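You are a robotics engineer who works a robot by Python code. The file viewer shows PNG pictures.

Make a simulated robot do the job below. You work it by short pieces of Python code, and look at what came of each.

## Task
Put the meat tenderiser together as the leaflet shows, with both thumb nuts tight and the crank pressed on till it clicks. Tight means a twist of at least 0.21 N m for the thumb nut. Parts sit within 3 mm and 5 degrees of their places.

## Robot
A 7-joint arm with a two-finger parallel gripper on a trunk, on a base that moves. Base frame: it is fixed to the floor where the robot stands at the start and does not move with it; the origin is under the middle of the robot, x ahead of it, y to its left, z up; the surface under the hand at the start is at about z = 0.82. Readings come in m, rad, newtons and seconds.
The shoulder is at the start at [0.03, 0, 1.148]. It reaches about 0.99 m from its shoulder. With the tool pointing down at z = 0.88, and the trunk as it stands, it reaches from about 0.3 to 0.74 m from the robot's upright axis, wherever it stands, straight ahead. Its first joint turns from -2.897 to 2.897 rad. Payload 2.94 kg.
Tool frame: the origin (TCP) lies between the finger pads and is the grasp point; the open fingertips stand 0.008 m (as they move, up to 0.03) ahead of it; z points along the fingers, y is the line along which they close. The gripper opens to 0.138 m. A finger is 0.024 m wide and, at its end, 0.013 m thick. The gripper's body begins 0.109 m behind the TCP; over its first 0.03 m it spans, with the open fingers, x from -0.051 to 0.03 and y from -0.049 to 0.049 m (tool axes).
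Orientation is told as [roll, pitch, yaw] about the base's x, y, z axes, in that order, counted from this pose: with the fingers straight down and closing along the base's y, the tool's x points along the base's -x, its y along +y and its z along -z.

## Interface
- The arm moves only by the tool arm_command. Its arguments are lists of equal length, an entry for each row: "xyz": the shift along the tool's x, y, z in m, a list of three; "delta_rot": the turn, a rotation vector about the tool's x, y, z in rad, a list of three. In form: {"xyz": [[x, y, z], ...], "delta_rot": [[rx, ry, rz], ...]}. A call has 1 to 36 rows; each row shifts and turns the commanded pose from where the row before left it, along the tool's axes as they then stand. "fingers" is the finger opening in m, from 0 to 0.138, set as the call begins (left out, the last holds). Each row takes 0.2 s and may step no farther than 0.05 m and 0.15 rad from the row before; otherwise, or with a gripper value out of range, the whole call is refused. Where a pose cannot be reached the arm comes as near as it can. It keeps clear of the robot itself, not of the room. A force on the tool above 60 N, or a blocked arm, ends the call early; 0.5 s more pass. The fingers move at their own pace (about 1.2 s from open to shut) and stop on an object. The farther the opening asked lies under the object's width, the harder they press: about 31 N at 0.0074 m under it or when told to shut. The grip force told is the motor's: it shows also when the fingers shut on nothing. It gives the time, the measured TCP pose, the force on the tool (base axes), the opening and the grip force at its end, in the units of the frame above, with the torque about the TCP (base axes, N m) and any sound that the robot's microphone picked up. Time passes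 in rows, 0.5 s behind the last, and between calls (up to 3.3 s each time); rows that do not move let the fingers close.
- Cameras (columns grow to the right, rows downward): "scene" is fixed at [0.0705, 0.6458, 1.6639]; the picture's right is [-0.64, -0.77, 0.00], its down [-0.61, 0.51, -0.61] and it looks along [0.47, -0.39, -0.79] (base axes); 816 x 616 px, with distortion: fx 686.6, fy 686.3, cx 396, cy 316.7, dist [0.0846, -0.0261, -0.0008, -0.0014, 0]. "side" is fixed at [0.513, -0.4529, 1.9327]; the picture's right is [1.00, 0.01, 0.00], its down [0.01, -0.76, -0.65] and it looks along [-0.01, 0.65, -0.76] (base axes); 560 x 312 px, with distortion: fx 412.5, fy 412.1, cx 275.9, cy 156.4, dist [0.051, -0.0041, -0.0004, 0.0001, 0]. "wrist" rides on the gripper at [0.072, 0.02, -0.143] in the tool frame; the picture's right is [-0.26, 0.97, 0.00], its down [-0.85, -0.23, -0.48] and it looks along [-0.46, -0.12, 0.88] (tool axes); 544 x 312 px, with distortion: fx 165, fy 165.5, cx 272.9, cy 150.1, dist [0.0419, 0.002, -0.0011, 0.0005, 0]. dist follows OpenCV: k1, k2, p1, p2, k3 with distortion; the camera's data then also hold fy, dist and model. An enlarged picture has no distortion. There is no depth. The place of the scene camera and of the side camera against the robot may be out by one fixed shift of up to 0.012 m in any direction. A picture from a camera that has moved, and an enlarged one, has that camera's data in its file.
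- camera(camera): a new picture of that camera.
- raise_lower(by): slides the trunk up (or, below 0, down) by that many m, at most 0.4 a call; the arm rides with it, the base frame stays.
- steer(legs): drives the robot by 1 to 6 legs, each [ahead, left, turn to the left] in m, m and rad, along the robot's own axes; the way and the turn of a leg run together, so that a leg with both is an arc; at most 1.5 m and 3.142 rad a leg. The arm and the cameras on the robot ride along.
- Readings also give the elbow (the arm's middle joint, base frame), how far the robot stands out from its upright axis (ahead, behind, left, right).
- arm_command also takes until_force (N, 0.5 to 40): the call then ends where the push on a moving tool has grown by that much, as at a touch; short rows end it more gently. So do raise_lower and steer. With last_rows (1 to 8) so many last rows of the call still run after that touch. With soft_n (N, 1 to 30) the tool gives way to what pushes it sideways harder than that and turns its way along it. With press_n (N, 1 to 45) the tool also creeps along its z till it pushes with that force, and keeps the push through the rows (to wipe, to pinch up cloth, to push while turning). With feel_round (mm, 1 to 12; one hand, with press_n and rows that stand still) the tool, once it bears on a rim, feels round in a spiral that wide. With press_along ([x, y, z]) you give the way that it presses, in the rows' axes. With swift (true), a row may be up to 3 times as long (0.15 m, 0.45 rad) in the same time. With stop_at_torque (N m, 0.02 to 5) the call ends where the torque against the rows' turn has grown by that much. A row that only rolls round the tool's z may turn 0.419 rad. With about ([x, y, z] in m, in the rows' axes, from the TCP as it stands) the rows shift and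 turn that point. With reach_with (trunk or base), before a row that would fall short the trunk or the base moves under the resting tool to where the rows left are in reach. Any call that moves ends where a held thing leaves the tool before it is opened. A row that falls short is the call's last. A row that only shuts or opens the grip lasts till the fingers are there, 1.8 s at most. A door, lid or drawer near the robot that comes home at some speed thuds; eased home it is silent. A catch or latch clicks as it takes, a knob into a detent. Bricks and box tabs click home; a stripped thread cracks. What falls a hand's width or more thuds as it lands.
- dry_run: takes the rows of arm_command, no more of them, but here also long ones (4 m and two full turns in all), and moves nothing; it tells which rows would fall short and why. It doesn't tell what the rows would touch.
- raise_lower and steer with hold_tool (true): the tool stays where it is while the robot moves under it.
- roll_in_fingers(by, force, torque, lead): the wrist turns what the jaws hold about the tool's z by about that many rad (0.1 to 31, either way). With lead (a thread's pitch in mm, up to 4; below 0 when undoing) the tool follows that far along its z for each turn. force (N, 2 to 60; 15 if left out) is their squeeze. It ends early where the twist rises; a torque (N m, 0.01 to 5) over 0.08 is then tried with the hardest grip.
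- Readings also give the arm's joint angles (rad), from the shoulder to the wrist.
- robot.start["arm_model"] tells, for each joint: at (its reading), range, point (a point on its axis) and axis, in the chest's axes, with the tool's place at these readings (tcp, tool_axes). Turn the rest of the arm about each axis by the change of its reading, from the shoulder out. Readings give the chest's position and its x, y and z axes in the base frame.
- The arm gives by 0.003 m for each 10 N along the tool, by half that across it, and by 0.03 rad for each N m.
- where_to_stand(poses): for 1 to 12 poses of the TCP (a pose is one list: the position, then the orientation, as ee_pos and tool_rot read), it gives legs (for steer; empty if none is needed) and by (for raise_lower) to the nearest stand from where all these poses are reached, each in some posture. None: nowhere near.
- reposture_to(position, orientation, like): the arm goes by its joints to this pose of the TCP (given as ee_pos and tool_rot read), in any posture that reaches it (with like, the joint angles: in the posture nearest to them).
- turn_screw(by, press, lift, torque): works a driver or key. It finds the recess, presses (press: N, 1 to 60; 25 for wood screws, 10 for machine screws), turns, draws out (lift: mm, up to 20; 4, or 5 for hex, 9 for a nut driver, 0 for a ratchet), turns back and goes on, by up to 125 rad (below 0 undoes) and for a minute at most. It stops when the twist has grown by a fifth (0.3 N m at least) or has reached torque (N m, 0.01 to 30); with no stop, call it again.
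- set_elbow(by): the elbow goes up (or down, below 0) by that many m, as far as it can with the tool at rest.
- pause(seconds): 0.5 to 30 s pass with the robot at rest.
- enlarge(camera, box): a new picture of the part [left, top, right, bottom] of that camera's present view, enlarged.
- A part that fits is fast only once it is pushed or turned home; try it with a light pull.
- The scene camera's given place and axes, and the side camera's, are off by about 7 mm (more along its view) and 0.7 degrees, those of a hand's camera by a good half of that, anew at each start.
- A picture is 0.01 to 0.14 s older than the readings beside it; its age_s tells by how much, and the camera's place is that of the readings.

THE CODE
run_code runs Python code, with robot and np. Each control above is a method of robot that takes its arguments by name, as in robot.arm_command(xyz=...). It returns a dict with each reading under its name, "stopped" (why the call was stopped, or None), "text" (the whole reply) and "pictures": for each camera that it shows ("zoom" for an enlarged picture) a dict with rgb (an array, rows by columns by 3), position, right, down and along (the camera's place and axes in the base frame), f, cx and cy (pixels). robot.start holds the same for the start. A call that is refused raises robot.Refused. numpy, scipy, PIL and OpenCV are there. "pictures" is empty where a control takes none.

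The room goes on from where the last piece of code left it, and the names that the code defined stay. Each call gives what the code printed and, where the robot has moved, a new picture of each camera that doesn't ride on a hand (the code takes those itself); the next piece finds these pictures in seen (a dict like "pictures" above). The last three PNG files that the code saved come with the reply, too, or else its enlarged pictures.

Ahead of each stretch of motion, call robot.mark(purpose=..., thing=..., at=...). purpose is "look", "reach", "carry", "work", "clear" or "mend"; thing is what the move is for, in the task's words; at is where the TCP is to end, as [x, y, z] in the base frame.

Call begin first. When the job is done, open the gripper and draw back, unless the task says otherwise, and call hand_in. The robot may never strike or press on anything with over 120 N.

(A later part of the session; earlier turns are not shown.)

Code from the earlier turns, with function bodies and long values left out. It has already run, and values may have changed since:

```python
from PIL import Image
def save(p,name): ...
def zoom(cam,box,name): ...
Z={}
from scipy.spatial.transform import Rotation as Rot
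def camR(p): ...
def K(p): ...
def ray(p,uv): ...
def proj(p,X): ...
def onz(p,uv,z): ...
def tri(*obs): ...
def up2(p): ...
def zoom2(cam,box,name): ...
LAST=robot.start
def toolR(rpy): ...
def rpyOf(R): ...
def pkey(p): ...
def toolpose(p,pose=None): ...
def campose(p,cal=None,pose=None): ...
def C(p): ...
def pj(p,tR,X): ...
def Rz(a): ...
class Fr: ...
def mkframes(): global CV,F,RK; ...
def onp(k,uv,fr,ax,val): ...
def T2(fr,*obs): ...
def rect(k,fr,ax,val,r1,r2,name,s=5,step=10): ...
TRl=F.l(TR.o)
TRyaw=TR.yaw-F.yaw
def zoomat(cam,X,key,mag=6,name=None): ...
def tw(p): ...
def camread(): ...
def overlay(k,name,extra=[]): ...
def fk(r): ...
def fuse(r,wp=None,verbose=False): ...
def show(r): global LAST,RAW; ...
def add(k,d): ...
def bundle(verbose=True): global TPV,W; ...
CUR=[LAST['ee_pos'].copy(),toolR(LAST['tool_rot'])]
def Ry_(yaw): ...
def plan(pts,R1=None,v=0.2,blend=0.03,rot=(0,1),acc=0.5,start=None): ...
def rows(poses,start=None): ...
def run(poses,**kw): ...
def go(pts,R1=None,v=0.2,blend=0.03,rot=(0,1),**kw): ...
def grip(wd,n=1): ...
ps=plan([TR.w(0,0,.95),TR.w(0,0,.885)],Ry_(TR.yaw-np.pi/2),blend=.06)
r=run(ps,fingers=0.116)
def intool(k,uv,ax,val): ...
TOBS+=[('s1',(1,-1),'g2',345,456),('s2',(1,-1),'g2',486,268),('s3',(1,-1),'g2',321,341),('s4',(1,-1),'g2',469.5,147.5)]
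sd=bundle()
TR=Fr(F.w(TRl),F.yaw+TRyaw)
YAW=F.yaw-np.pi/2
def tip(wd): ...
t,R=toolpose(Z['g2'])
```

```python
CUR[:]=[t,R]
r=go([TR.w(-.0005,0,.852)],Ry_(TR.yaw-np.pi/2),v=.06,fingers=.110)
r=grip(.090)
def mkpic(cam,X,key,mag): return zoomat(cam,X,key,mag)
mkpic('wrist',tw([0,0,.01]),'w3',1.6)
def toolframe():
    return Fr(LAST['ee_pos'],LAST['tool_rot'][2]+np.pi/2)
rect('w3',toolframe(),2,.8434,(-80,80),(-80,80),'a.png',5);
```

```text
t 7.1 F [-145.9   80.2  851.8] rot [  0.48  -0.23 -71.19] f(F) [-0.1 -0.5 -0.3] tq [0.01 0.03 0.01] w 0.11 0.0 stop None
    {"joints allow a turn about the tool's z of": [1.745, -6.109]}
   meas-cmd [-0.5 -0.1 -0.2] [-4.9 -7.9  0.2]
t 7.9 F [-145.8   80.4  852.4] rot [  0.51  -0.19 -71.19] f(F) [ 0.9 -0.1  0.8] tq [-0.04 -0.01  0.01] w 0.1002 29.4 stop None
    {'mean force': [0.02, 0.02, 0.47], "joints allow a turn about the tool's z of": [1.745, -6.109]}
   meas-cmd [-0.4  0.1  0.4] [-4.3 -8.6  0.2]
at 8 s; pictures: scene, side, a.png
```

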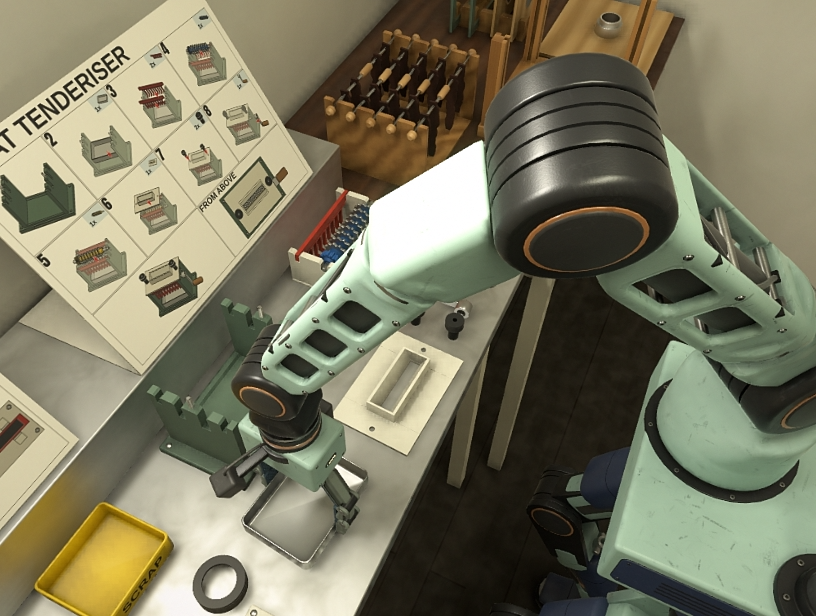

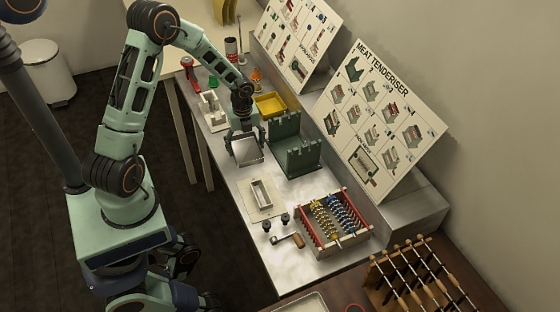

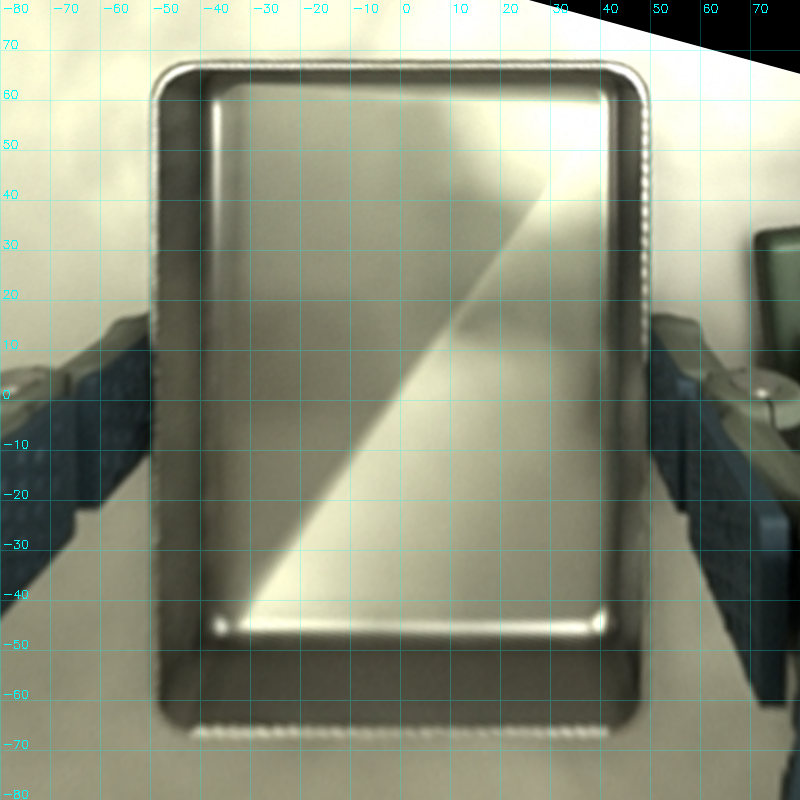

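```python
def rotF(v): return Rot.from_rotvec(F.R@np.array(v,float)).as_matrix()
CUR[1]=rotF([0,-.0047,0])@CUR[1]
robot.mark(purpose='carry',thing='tray',at=list(F.w(0,0,.861)))
r=go([F.w(-.148,.08,.90),F.w(-.135,.02,1.01),F.w(0,0,1.01),F.w(0,0,.983)],Ry_(YAW),blend=.05,rot=(.15,.8))
zoomat('wrist',tw([0,0,.01]),'w4',1.6)
zoomat('scene',F.w(0,0,.95),'s4',3.3); zoomat('side',F.w(0,0,.95),'d4',5)
zr=LAST['ee_pos'][2]-.009
Image.fromarray(np.hstack([rect(k,F,2,zr,(-65,65),(-90,90),None,4) for k in ('w4','s4','d4')])).save('a.png')
overlay('w4','b.png')
```

```text
t 10.4 F [ -1.5  -1.8 983.4] rot [  0.09  -0.23 -65.31] f(F) [-0.3 -0.4 -1.5] tq [0.02 0.   0.03] w 0.1002 28.8 stop None
    {"joints allow a turn about the tool's z of": [1.92, -5.411]}
   meas-cmd [-1.5 -1.8  0.4] [-4.  -1.5 -5.3]
at 10 s; pictures: scene, side, a.png, b.png
```

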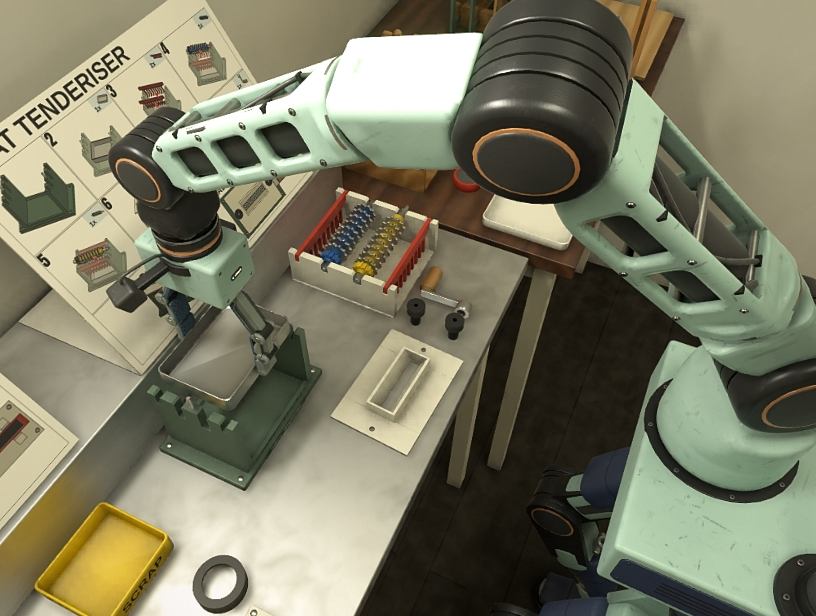

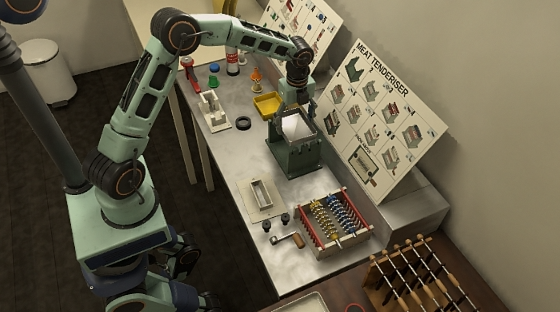

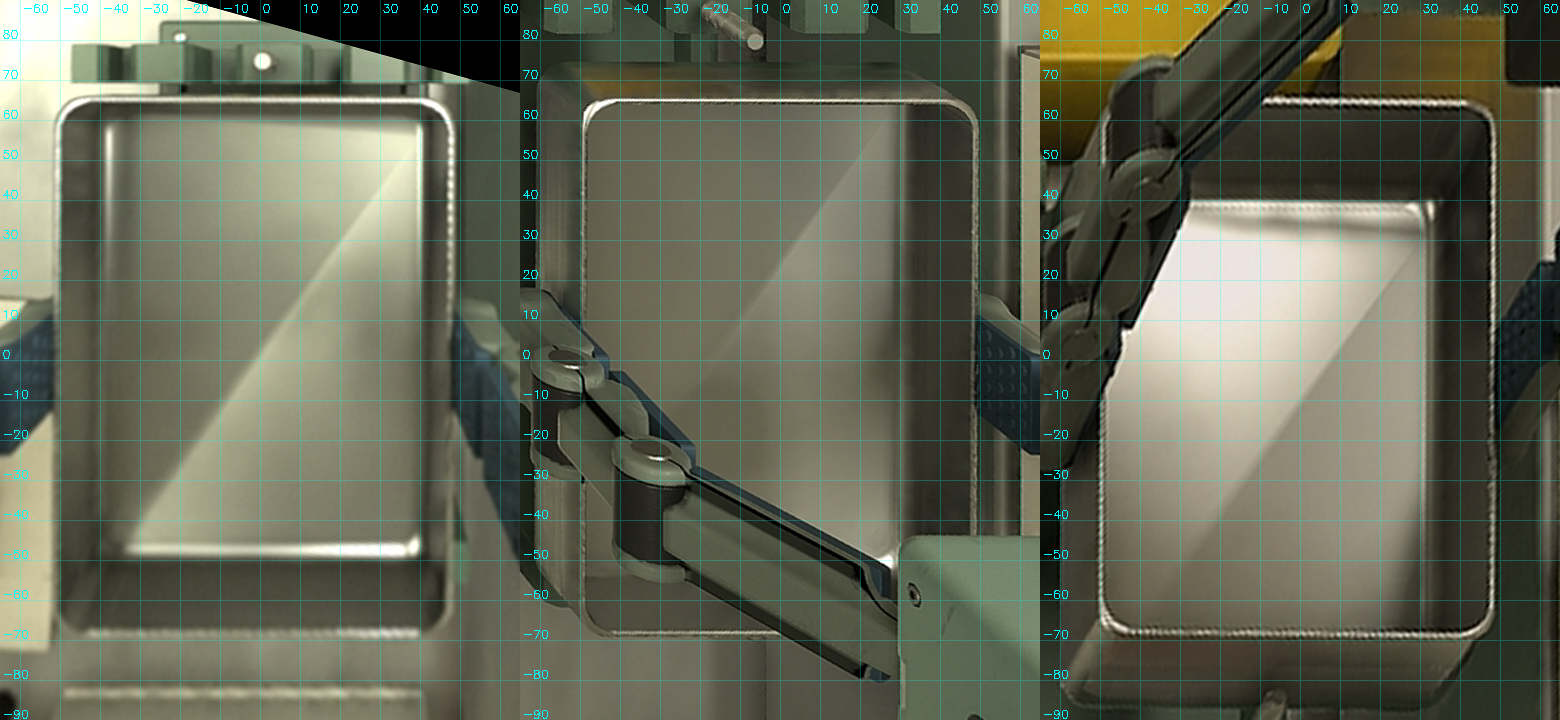

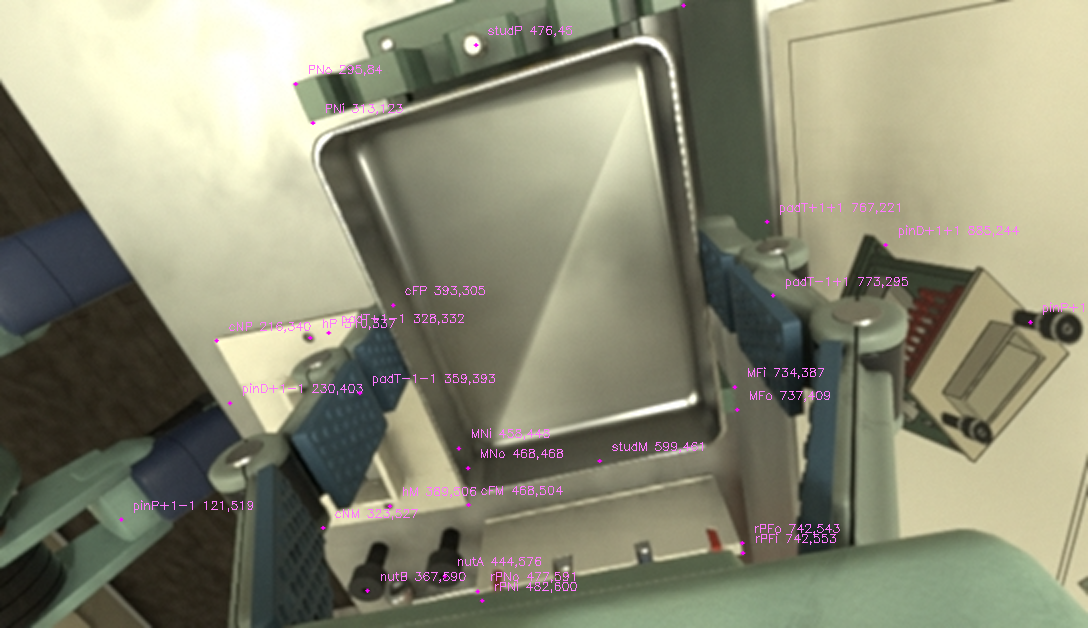

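```python
def setcur(dp=(0,0,0),dr=(0,0,0)):
    CUR[0]=CUR[0]+F.R@np.array(dp)/1000; CUR[1]=rotF(np.array(dr)/1000)@CUR[1]
setcur((-.9,-1.4,.4),(-3,0,-4))
R1=Ry_(YAW); p1=F.w(0,0,.981)
r=run([(p1,R1),(F.w(0,0,.976),R1)]+plan([F.w(0,0,.872)],R1,v=.09,start=(F.w(0,0,.976),R1)))
zoomat('wrist',tw([0,0,.01]),'w5',1.6); zoomat('scene',F.w(0,0,.88),'s5',3.3); zoomat('side',F.w(0,0,.88),'d5',5)
zr=LAST['ee_pos'][2]-.009
Image.fromarray(np.hstack([rect(k,F,2,zr,(-65,65),(-90,90),None,4) for k in ('w5','s5','d5')])).save('a.png')
if r['stopped'] is None and np.abs(F.l(LAST['ee_pos'])[:2]).max()<.0018 and np.linalg.norm(r['wrist_force'])<4:
    r=go([F.w(0,0,.859)],v=.015,until_force=4)
```

```text
t 12.7 F [  0.6   0.6 870.8] rot [ -0.11   0.23 -64.79] f(F) [ 0.5  0.1 -1.2] tq [-0.    0.04  0.04] w 0.1002 28.4 stop None
    {"joints allow a turn about the tool's z of": [1.92, -5.411]}
   meas-cmd [ 0.6  0.6 -1.2] [3.9 2.  3.7]
t 14.2 F [  0.4   0.9 864.7] rot [  0.21   0.   -64.89] f(F) [-0.6  0.6 -0.5] tq [ 0.04 -0.05 -0.04] w 0.1002 28.9 stop stopped in row 5: the force on the tool changed by as much as was asked; the commanded pose now lies on the row's line, as far along as the tool got
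    {"joints allow a turn about the tool's z of": [1.92, -5.411], 'stopped in row 5': "the force on the tool changed by as much as was asked; the commanded pose now lies on the row's line, as far along as the tool got"}
at 14 s; pictures: scene, side, a.png
```

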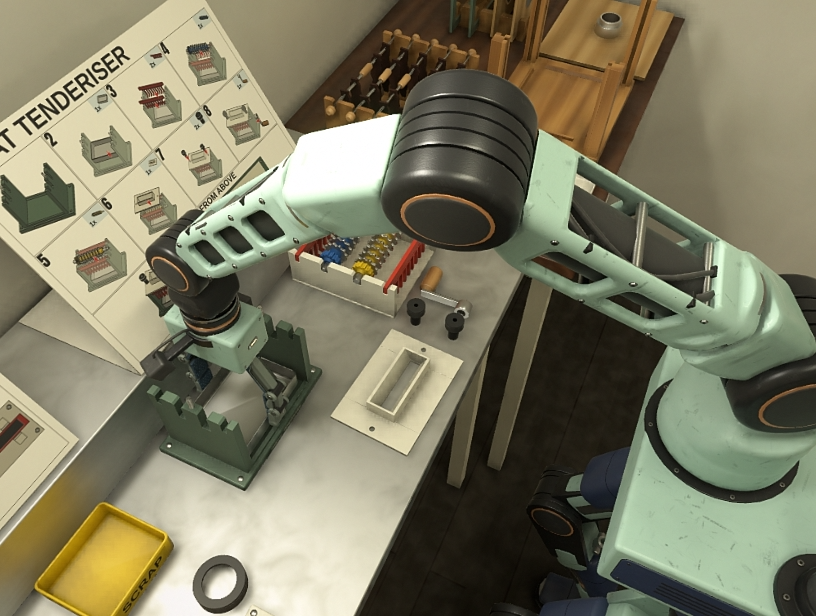

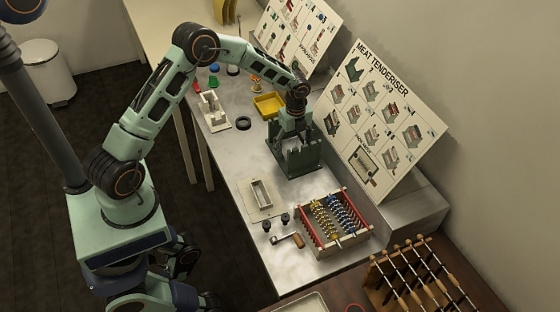

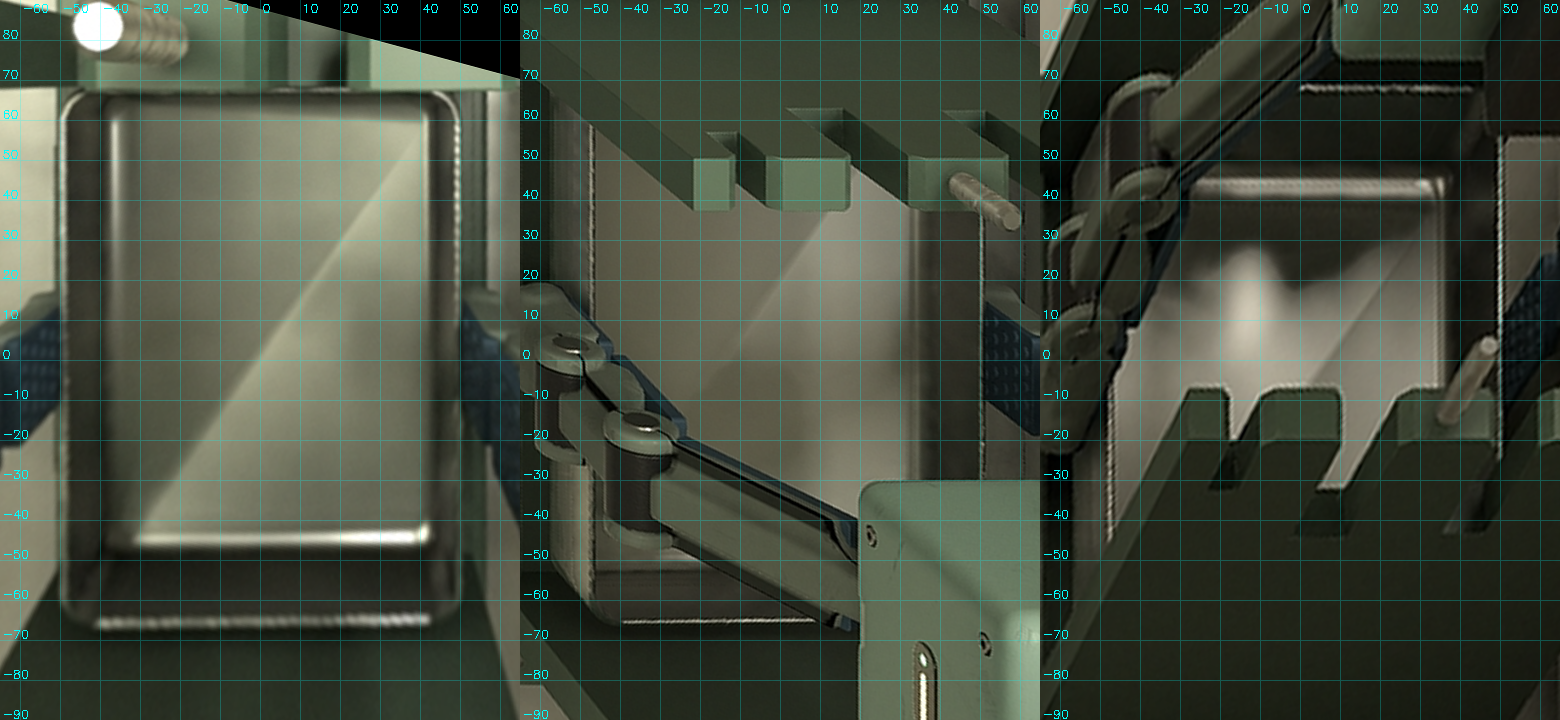

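```python
print(RAW['text']); fuse(RAW,None,True)
zoomat('wrist',tw([0,0,.01]),'w5',1.6); zoomat('scene',F.w(-.02,0,.86),'s5',4,'b.png'); zoomat('side',F.w(-.02,0,.86),'d5',6,'c.png')
Image.fromarray(np.hstack([rect(k,F,2,.8535,(-65,65),(-90,90),None,4) for k in ('w5','s5','d5')])).save('a.png')
```

```text
t: 14.2
ee_pos: [0.5802, 0.4963, 0.865]
tool_rot: [0.003, 0.0, -1.133]
wrist_force: [-0.8, 0.3, -0.5]
wrist_torque: [0.06, -0.03, -0.04]
grip_width: 0.1002
finger_force: 28.9
joint angles: [-0.452, 0.876, -0.374, 1.527, 0.398, 0.81, 1.503]
elbow: [0.3236, 0.3838, 1.3535]
joints allow a turn about the tool's z of: [1.92, -5.411]
trunk travel left (down, up): [-0.369, 0.085]
robot x, y, heading: [0.1067, 0.1412, 0.445]
stands out: [0.653, 0.283, 0.289, 0.283]
chest position: [0.1035, 0.1456, 1.149]
chest axes: [[0.9027, 0.4302, -0.0001], [-0.4302, 0.9027, 0.0], [0.0, 0.0001, 1.0]]
stopped in row 5: the force on the tool changed by as much as was asked; the commanded pose now lies on the row's line, as far along as the tool got
 ee/cam/fk [  0.4   1.  865. ] [  1.4   1.  863.4] [ -0.6   0.9 865.7] [ 0.003  0.    -1.133] [ 0.0038 -0.0008 -1.1314] [ 0.0043  0.0009 -1.1333]
at 14 s; pictures: b.png, c.png, a.png
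```

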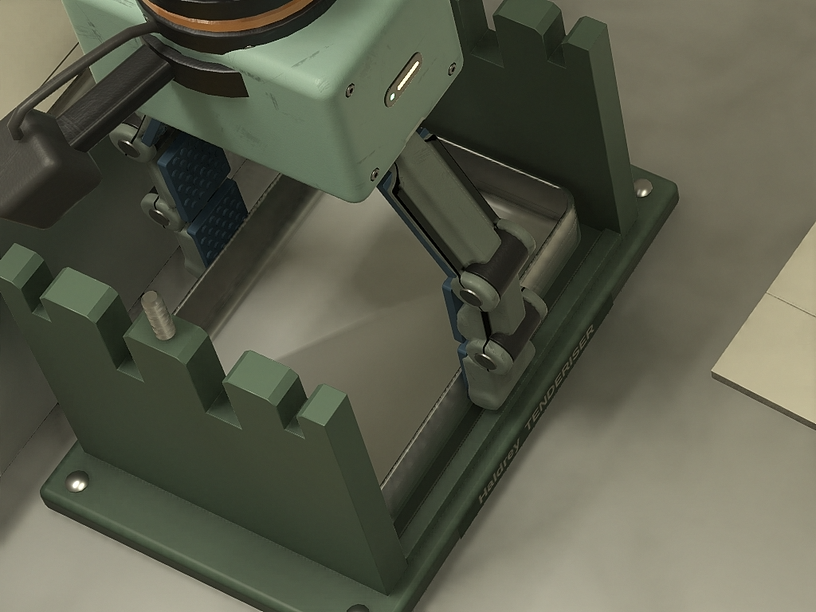

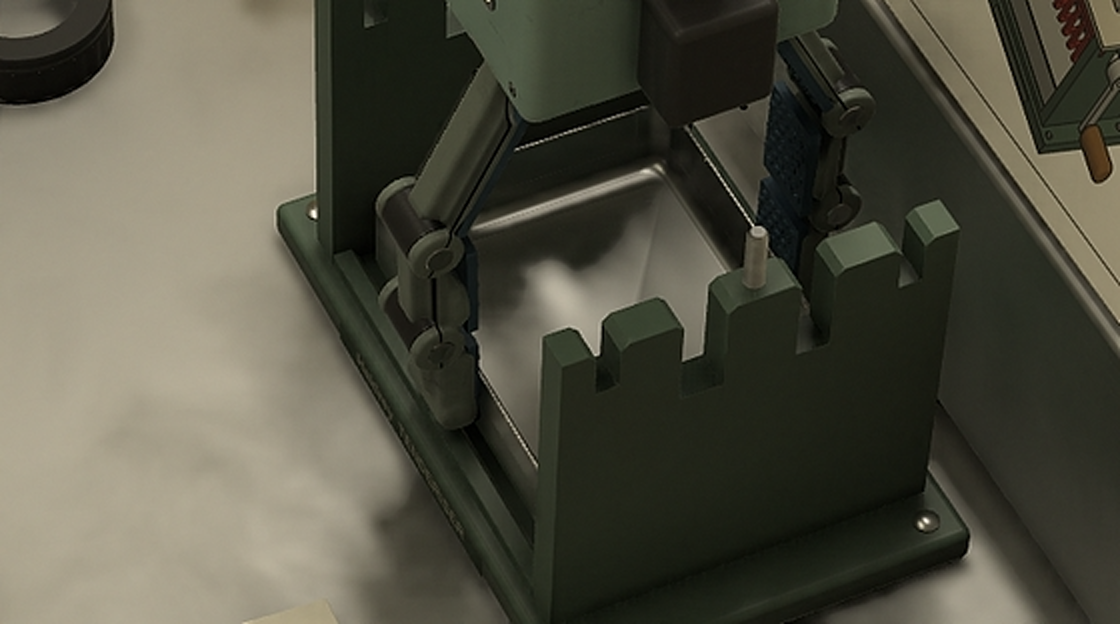

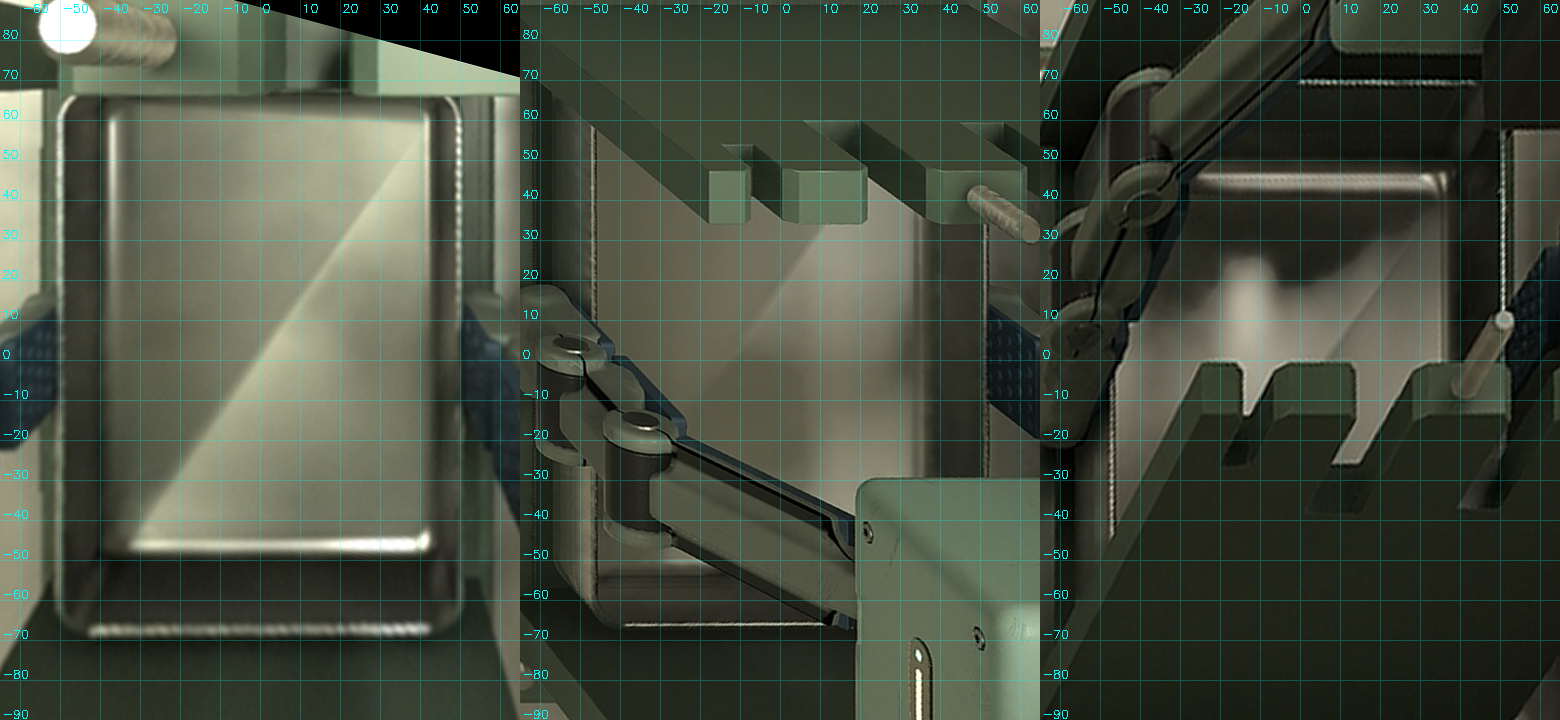

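```python
def stopline(poses,start):
    # commanded pose after a force stop: on the line, as far as the tool got
    a,b=start[0],poses[-1][0]; d=b-a; u=np.clip((LAST['ee_pos']-a)@d/max(d@d,1e-12),-1,1); return a+u*d
def run(poses,**kw):
    st=(CUR[0].copy(),CUR[1].copy())
    r=show(robot.arm_command(**rows(poses),**kw))
    if any(k in kw for k in('press_n','soft_n')): CUR[:]=[LAST['ee_pos'].copy(),toolR(LAST['tool_rot'])]
    elif r['stopped'] is None: CUR[:]=[poses[-1][0].copy(),poses[-1][1].copy()]
    elif 'until_force' in kw: CUR[:]=[stopline(poses,st),poses[-1][1].copy()]
    else: CUR[:]=[LAST['ee_pos'].copy(),toolR(LAST['tool_rot'])]; raise RuntimeError(r['stopped'])
    print('   meas-cmd',np.round((LAST['ee_pos']-CUR[0])@F.R*1000,1),np.round(Rot.from_matrix(toolR(LAST['tool_rot'])@CUR[1].T).as_rotvec()@F.R*1000,1))
    return r
def show(r):
    global LAST,RAW
    RAW=r; LAST=dict(r); LAST['ee_pos'],LAST['tool_rot']=fuse(r); p=LAST['ee_pos']
    print('t',r['t'],'F',np.round(F.l(p)*1000,1),'rot',np.round(np.degrees(LAST['tool_rot']),2),'f(F)',np.round(np.array(r['wrist_force'])@F.R,1),'tq',np.round(np.array(r['wrist_torque'])@F.R,2),'w',r['grip_width'],r['finger_force'],'stop',r['stopped'] and r['stopped'][:150])
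    ex={k:v for k,v in r.items() if k not in robot.start and not k.startswith(('joints allow','stopped in'))}
    if ex: print('   ',ex)
    return r
CUR[:]=[F.w(0,0,.8647),Ry_(YAW)]
robot.mark(purpose='clear',thing='tray',at=list(F.w(0,0,.90)))
p=F.w(-.0004,-.001,.8635)
r=run([(p,CUR[1])]*3+plan([F.w(-.002,-.001,.90)],v=.12,start=(p,CUR[1])),fingers=.109)
robot.mark(purpose='reach',thing='near comb',at=list(RK.w(-.0748,0,.898)))
r=go([F.w(-.03,0,1.03),RK.w(-.0748,0,1.03),RK.w(-.0748,0,.932)],Ry_(RK.yaw-np.pi/2),blend=.06,fingers=.018)
zoomat('scene',F.w(-.0,0,.86),'s6',3.6); zoomat('side',F.w(0,0,.86),'d6',5.5)
Image.fromarray(np.hstack([rect(k,F,2,.8535,(-65,65),(-90,90),None,4) for k in ('s6','d6')])).save('a.png')
zoomat('wrist',RK.w(0,0.01,.88),'w6',1.6); overlay('w6','b.png')
rect('w6',RK,2,.8832,(-100,125),(-110,95),'c.png');
```

```text
t 15.8 F [ -2.9  -0.3 899.8] rot [  0.21   0.05 -64.85] f(F) [ 0.2 -0.1  0.5] tq [ 0.01 -0.03  0.01] w 0.1093 0.1 stop None
   meas-cmd [-0.9  0.7 -0.2] [ 0.8 -3.7  2.7]
t 19.3 F [-100.6 -315.6  931.9] rot [ -0.06  -0.05 -64.82] f(F) [ 0.8 -0.4  0.5] tq [ 0.06  0.01 -0.03] w 0.0173 0.1 stop None
   meas-cmd [-0.7 -0.4 -0.1] [-0.9  1.1  3.9]
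at 19 s; pictures: scene, side, a.png, b.png, c.png
```

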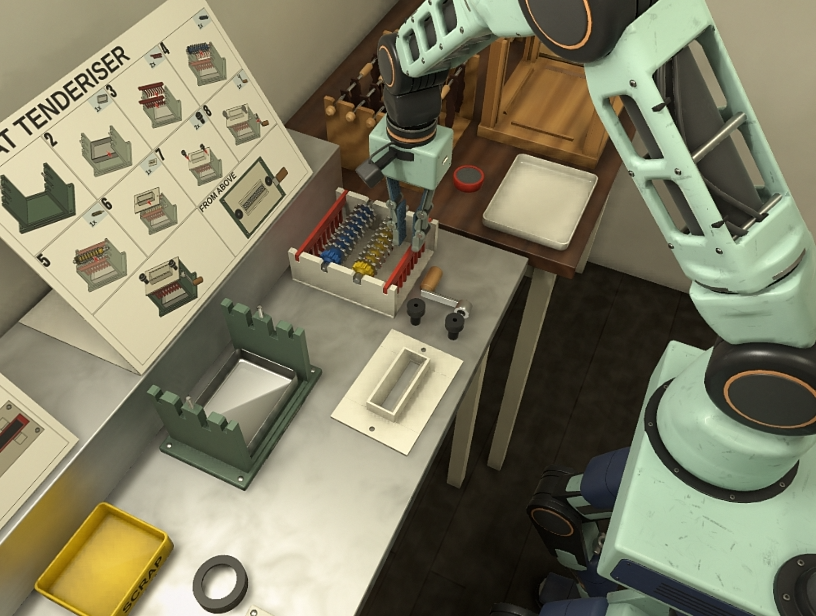

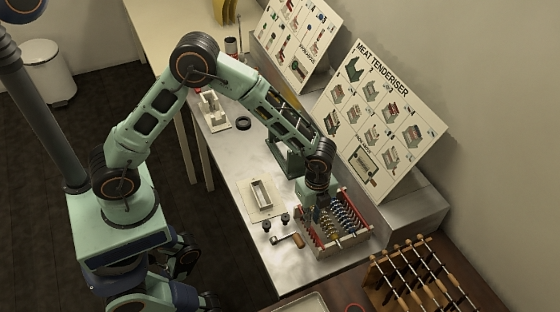

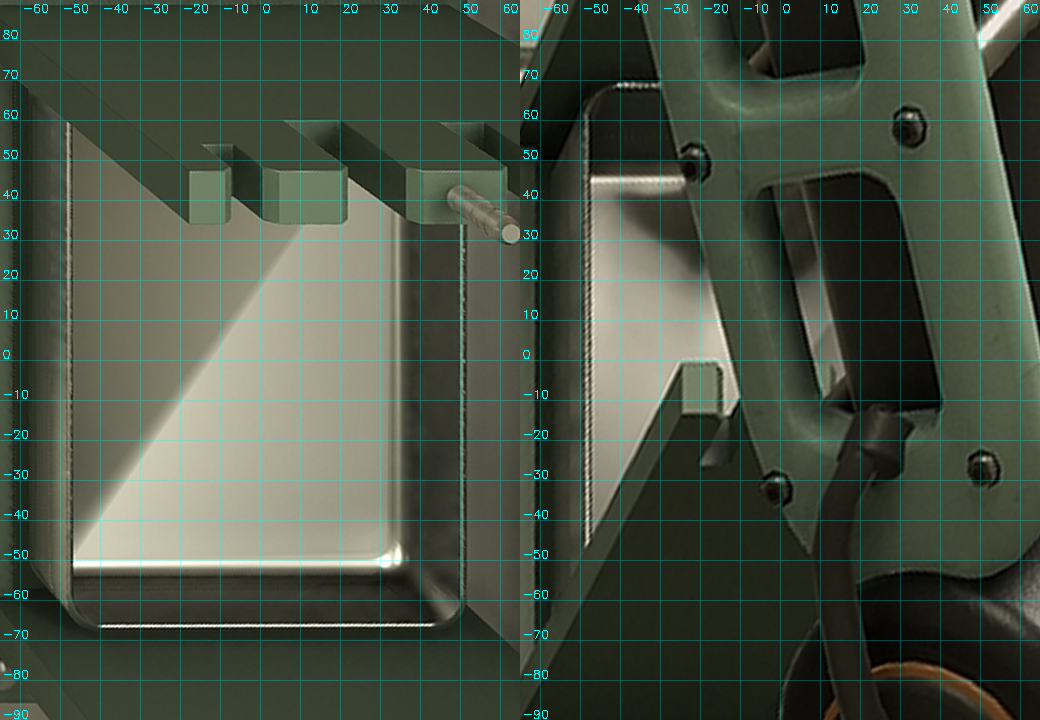

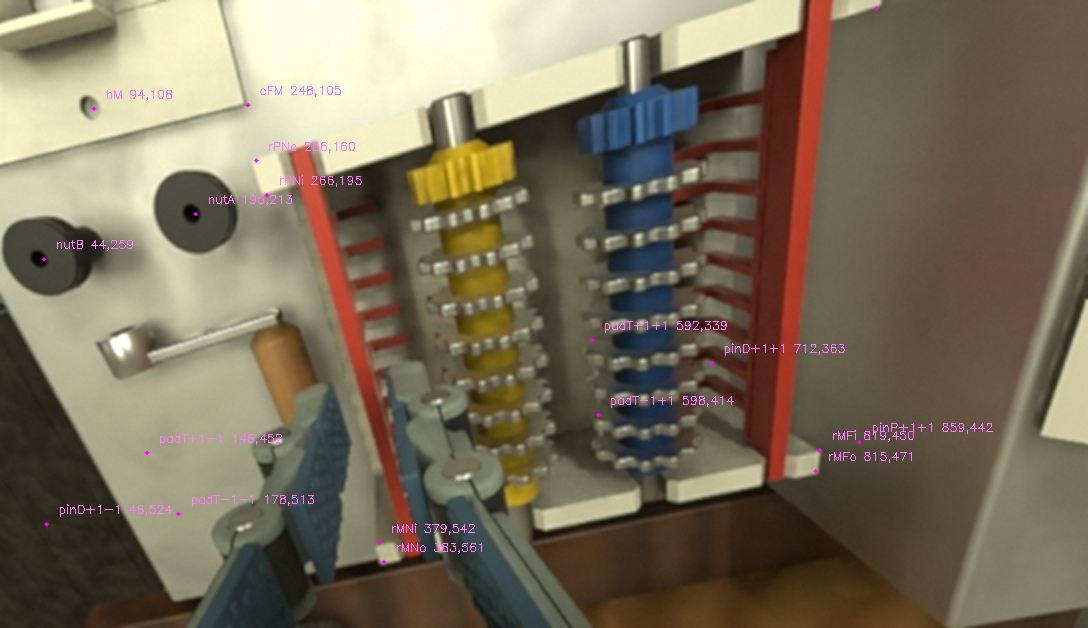

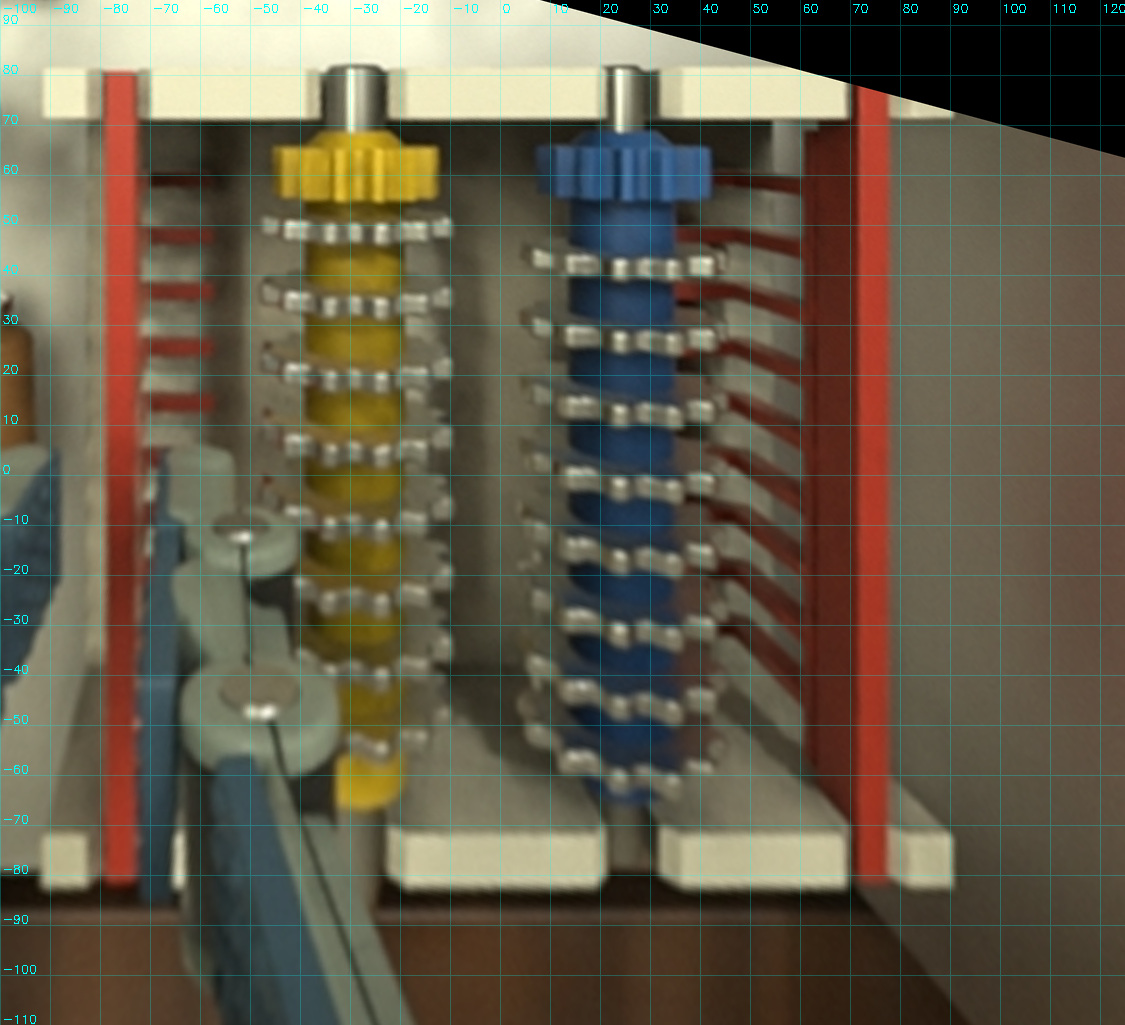

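```python
zoomat('wrist',RK.w(-.09,.075,.87),'w6a',2.8,'a.png')
zoomat('wrist',RK.w(0,-.07,.88),'w6b',3,'b.png')
zoomat('scene',tw([0,-.02,-.07]),'g6',4,'c.png')
```

```text
at 19 s; pictures: a.png, b.png, c.png
```

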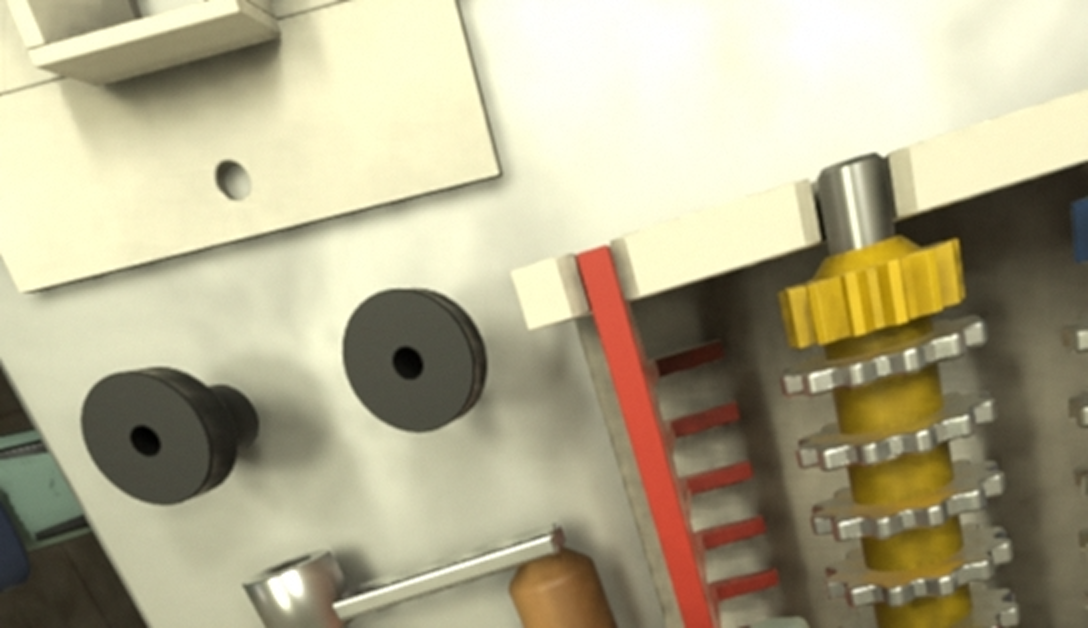

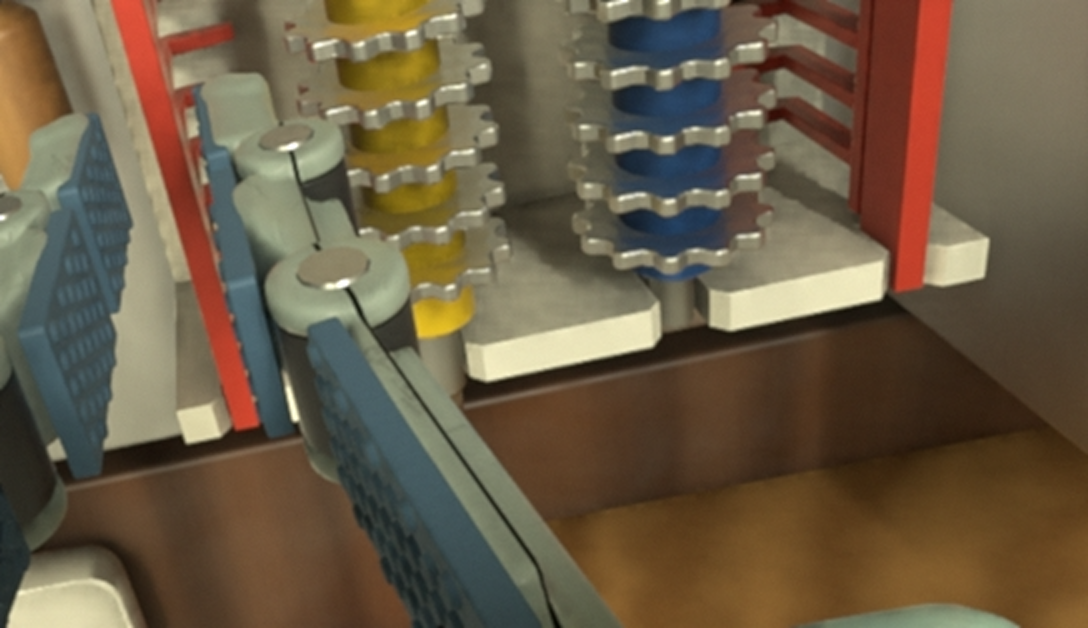

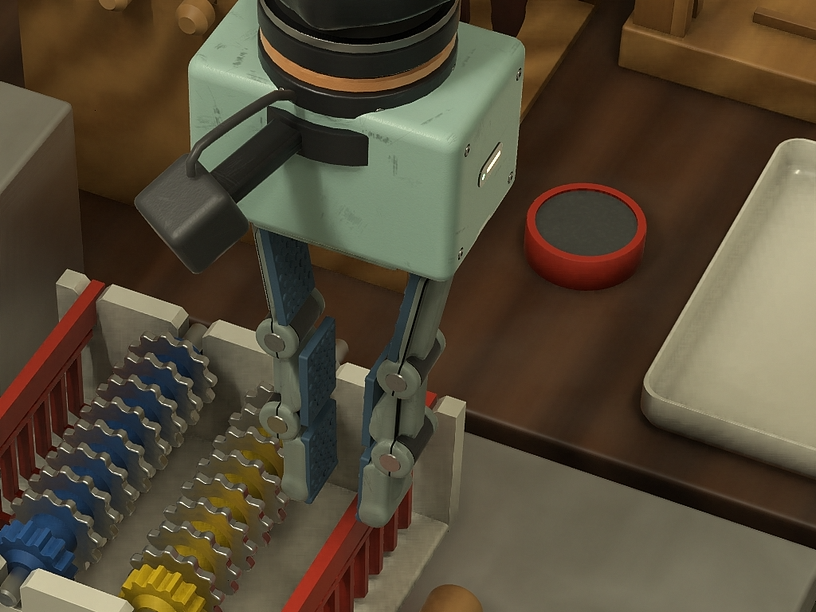

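```python
zoomat('side',tw([0,.02,.02]),'sg6',7,'a.png')
zoomat('scene',tw([0,0,.01]),'g6t',10,'b.png')
zoomat('wrist',F.w(-.175,-.29,.83),'w6c',3.6,'c.png')
```

```text
at 19 s; pictures: a.png, b.png, c.png
```

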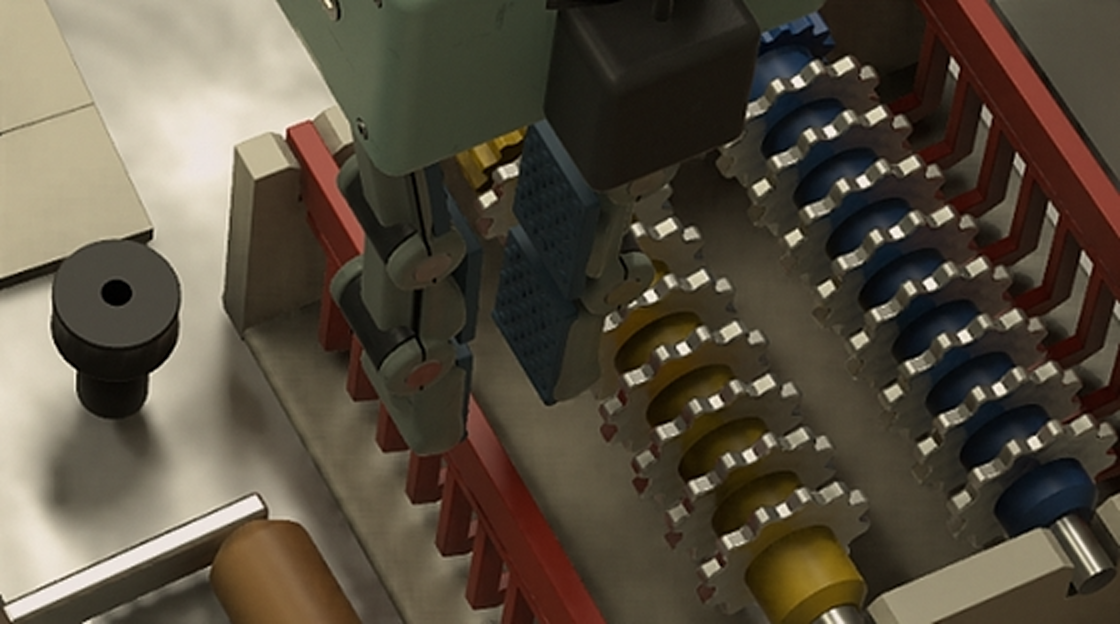

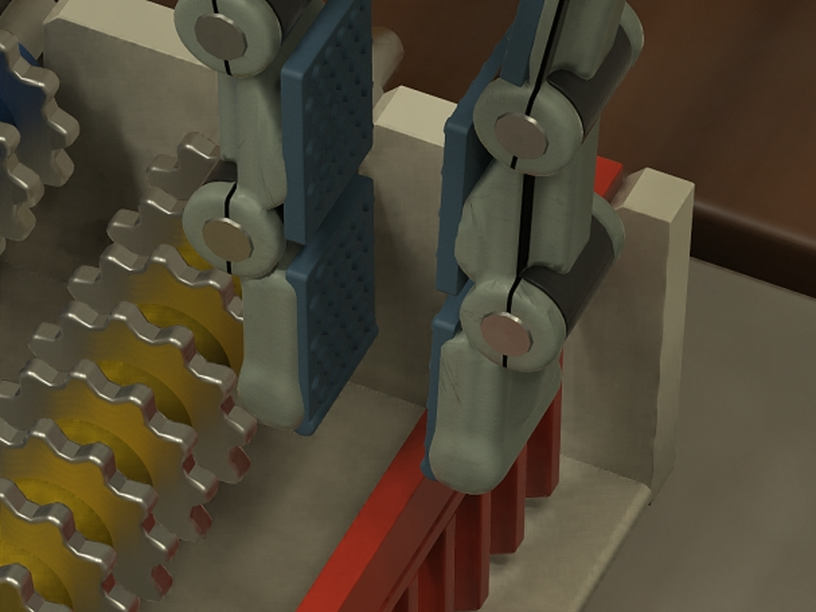

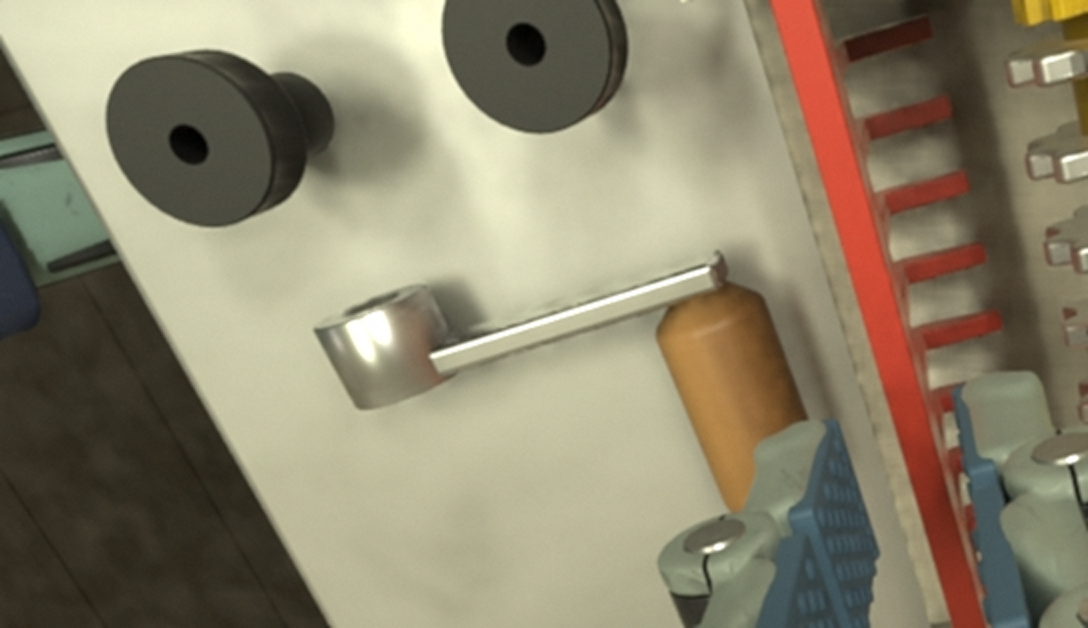

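```python
add('w6a',dict(rPNo=(511,272),rPNi=(529,330),nutA=(407,362),nutB=(145.5,440),hM=(233,180),cFM=(498,173)))
add('w6b',dict(rMNi=(177,410),rMNo=(185,444),rMFi=(989,238),rMFo=(984,276)))
TOBS+=[('s1',(1,-1),'g6',460.5,254),('s2',(1,-1),'g6',511,177),('s3',(1,-1),'g6',467.5,150.5),('s4',(1,-1),'g6',519.5,74.5)]
old=F; cl=F.l(CUR[0])
sd=bundle(); mkframes(); YAW=F.yaw-np.pi/2
for n in ['studM','studP','PNo','MFo','nutA','nutB','hM','rPNo']: print(n,F.l(W[n]),sd[2][n])
t,R=toolpose(Z['g6']); print('tool in RK',RK.l(t),RK.l(CUR[0]))
print(intool('w6b',(334,267),0,.0132),intool('w6b',(286,138),0,.0134),intool('g6t',(227,239),0,.0134),intool('g6t',(507,334),0,.0134),intool('g6t',(312,434),0,.012),TPV['pinP'],TPV['pinD'],tip(.0173))
TF=Fr(t,rpyOf(R)[2]+np.pi/2)
Image.fromarray(np.hstack([rect('g6t',TF,1,.012,(-40,40),(895,985),None,8,5),rect('sg6',TF,1,-.012,(-40,40),(895,985),None,8,5)])).save('a.png')
rect('w6',RK,2,.8725,(-80,80),(-90,90),'b.png',6);
```

```text
MNi w1a [ 0.2299 -2.194 ]
rPNo w1c [-2.5078  0.3891]
rPFi rack [-2.1181 -0.3193]
padT (1, -1) w0f1 [-2.621  -1.2646]
padT (1, -1) g0 [-2.5446  1.4314]
padT (1, -1) g1 [-3.3087  0.0303]
cost 61.029856470169804 246
scene [ 0.0071 -0.0008 -0.0132 -0.0074 -0.0007  0.0089] [0.0009 0.0008 0.0015 0.0007 0.0008 0.0009]
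side [ 0.0072 -0.0006  0.0027 -0.0107 -0.0047 -0.0055] [0.0014 0.0015 0.0019 0.0008 0.001  0.0011]
wrist [-0.002  -0.0005 -0.0026  0.0032  0.0068  0.0014] [0.0003 0.0002 0.0011 0.0007 0.0009 0.0009]
[ 0.3892  0.4716  1.1441  0.     -0.0003  0.4445] [-0.0001 -0.0004 -0.      0.001   0.      0.0002]
[ 0.3969  0.1721  1.1435  0.0005 -0.0008 -0.0007] [-0.0003  0.0004  0.0006 -0.0001  0.0005  0.0004]
[ 0.4155  0.5074  0.884  -0.0046 -0.0006 -1.2418] [-0.0002 -0.0002  0.0004  0.0001 -0.0001 -0.0009]
[ 0.6225  0.1668  0.9319 -0.0011 -0.0009 -1.1313] [ 0.0005  0.0002 -0.0011 -0.0002  0.0005 -0.0001]
F [0.5799 0.495  0.    ] 24.98531524457096
RK [0.6901 0.1991 0.    ] 24.969562898052462
CV [0.472  0.3099 0.    ] 21.484215419889626
studM [ 0.0001 -0.0751  0.9632] [0.0005 0.0005 0.0012]
studP [0.0001 0.0749 0.9632] [0.0005 0.0006 0.0012]
PNo [-0.0598  0.0807  0.9431] [0.0005 0.0005 0.0012]
MFo [ 0.0597 -0.0807  0.9431] [0.0006 0.0005 0.0012]
nutA [-0.1467 -0.2427  0.8584] [0.0005 0.0005 0.0012]
nutB [-0.2088 -0.2424  0.8584] [0.0005 0.0005 0.0012]
hM [-0.1805 -0.197   0.8232] [0.0005 0.0005 0.0012]
rPNo [-0.1148 -0.2341  0.884 ] [0.0005 0.0005 0.0012]
tool in RK [-0.0743 -0.0008  0.9308] [-0.0742 -0.0004  0.932 ]
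[ 0.0132  0.0236 -0.0476] [ 0.0134  0.0225 -0.0083] [ 0.0134  0.0227 -0.0075] [ 0.0134 -0.0228 -0.0076] [0.012  0.0091 0.0291] [ 0.0133  0.0836 -0.068 ] [ 0.0135  0.0825 -0.0283] 0.028947458901820336
at 19 s; pictures: a.png, b.png
```

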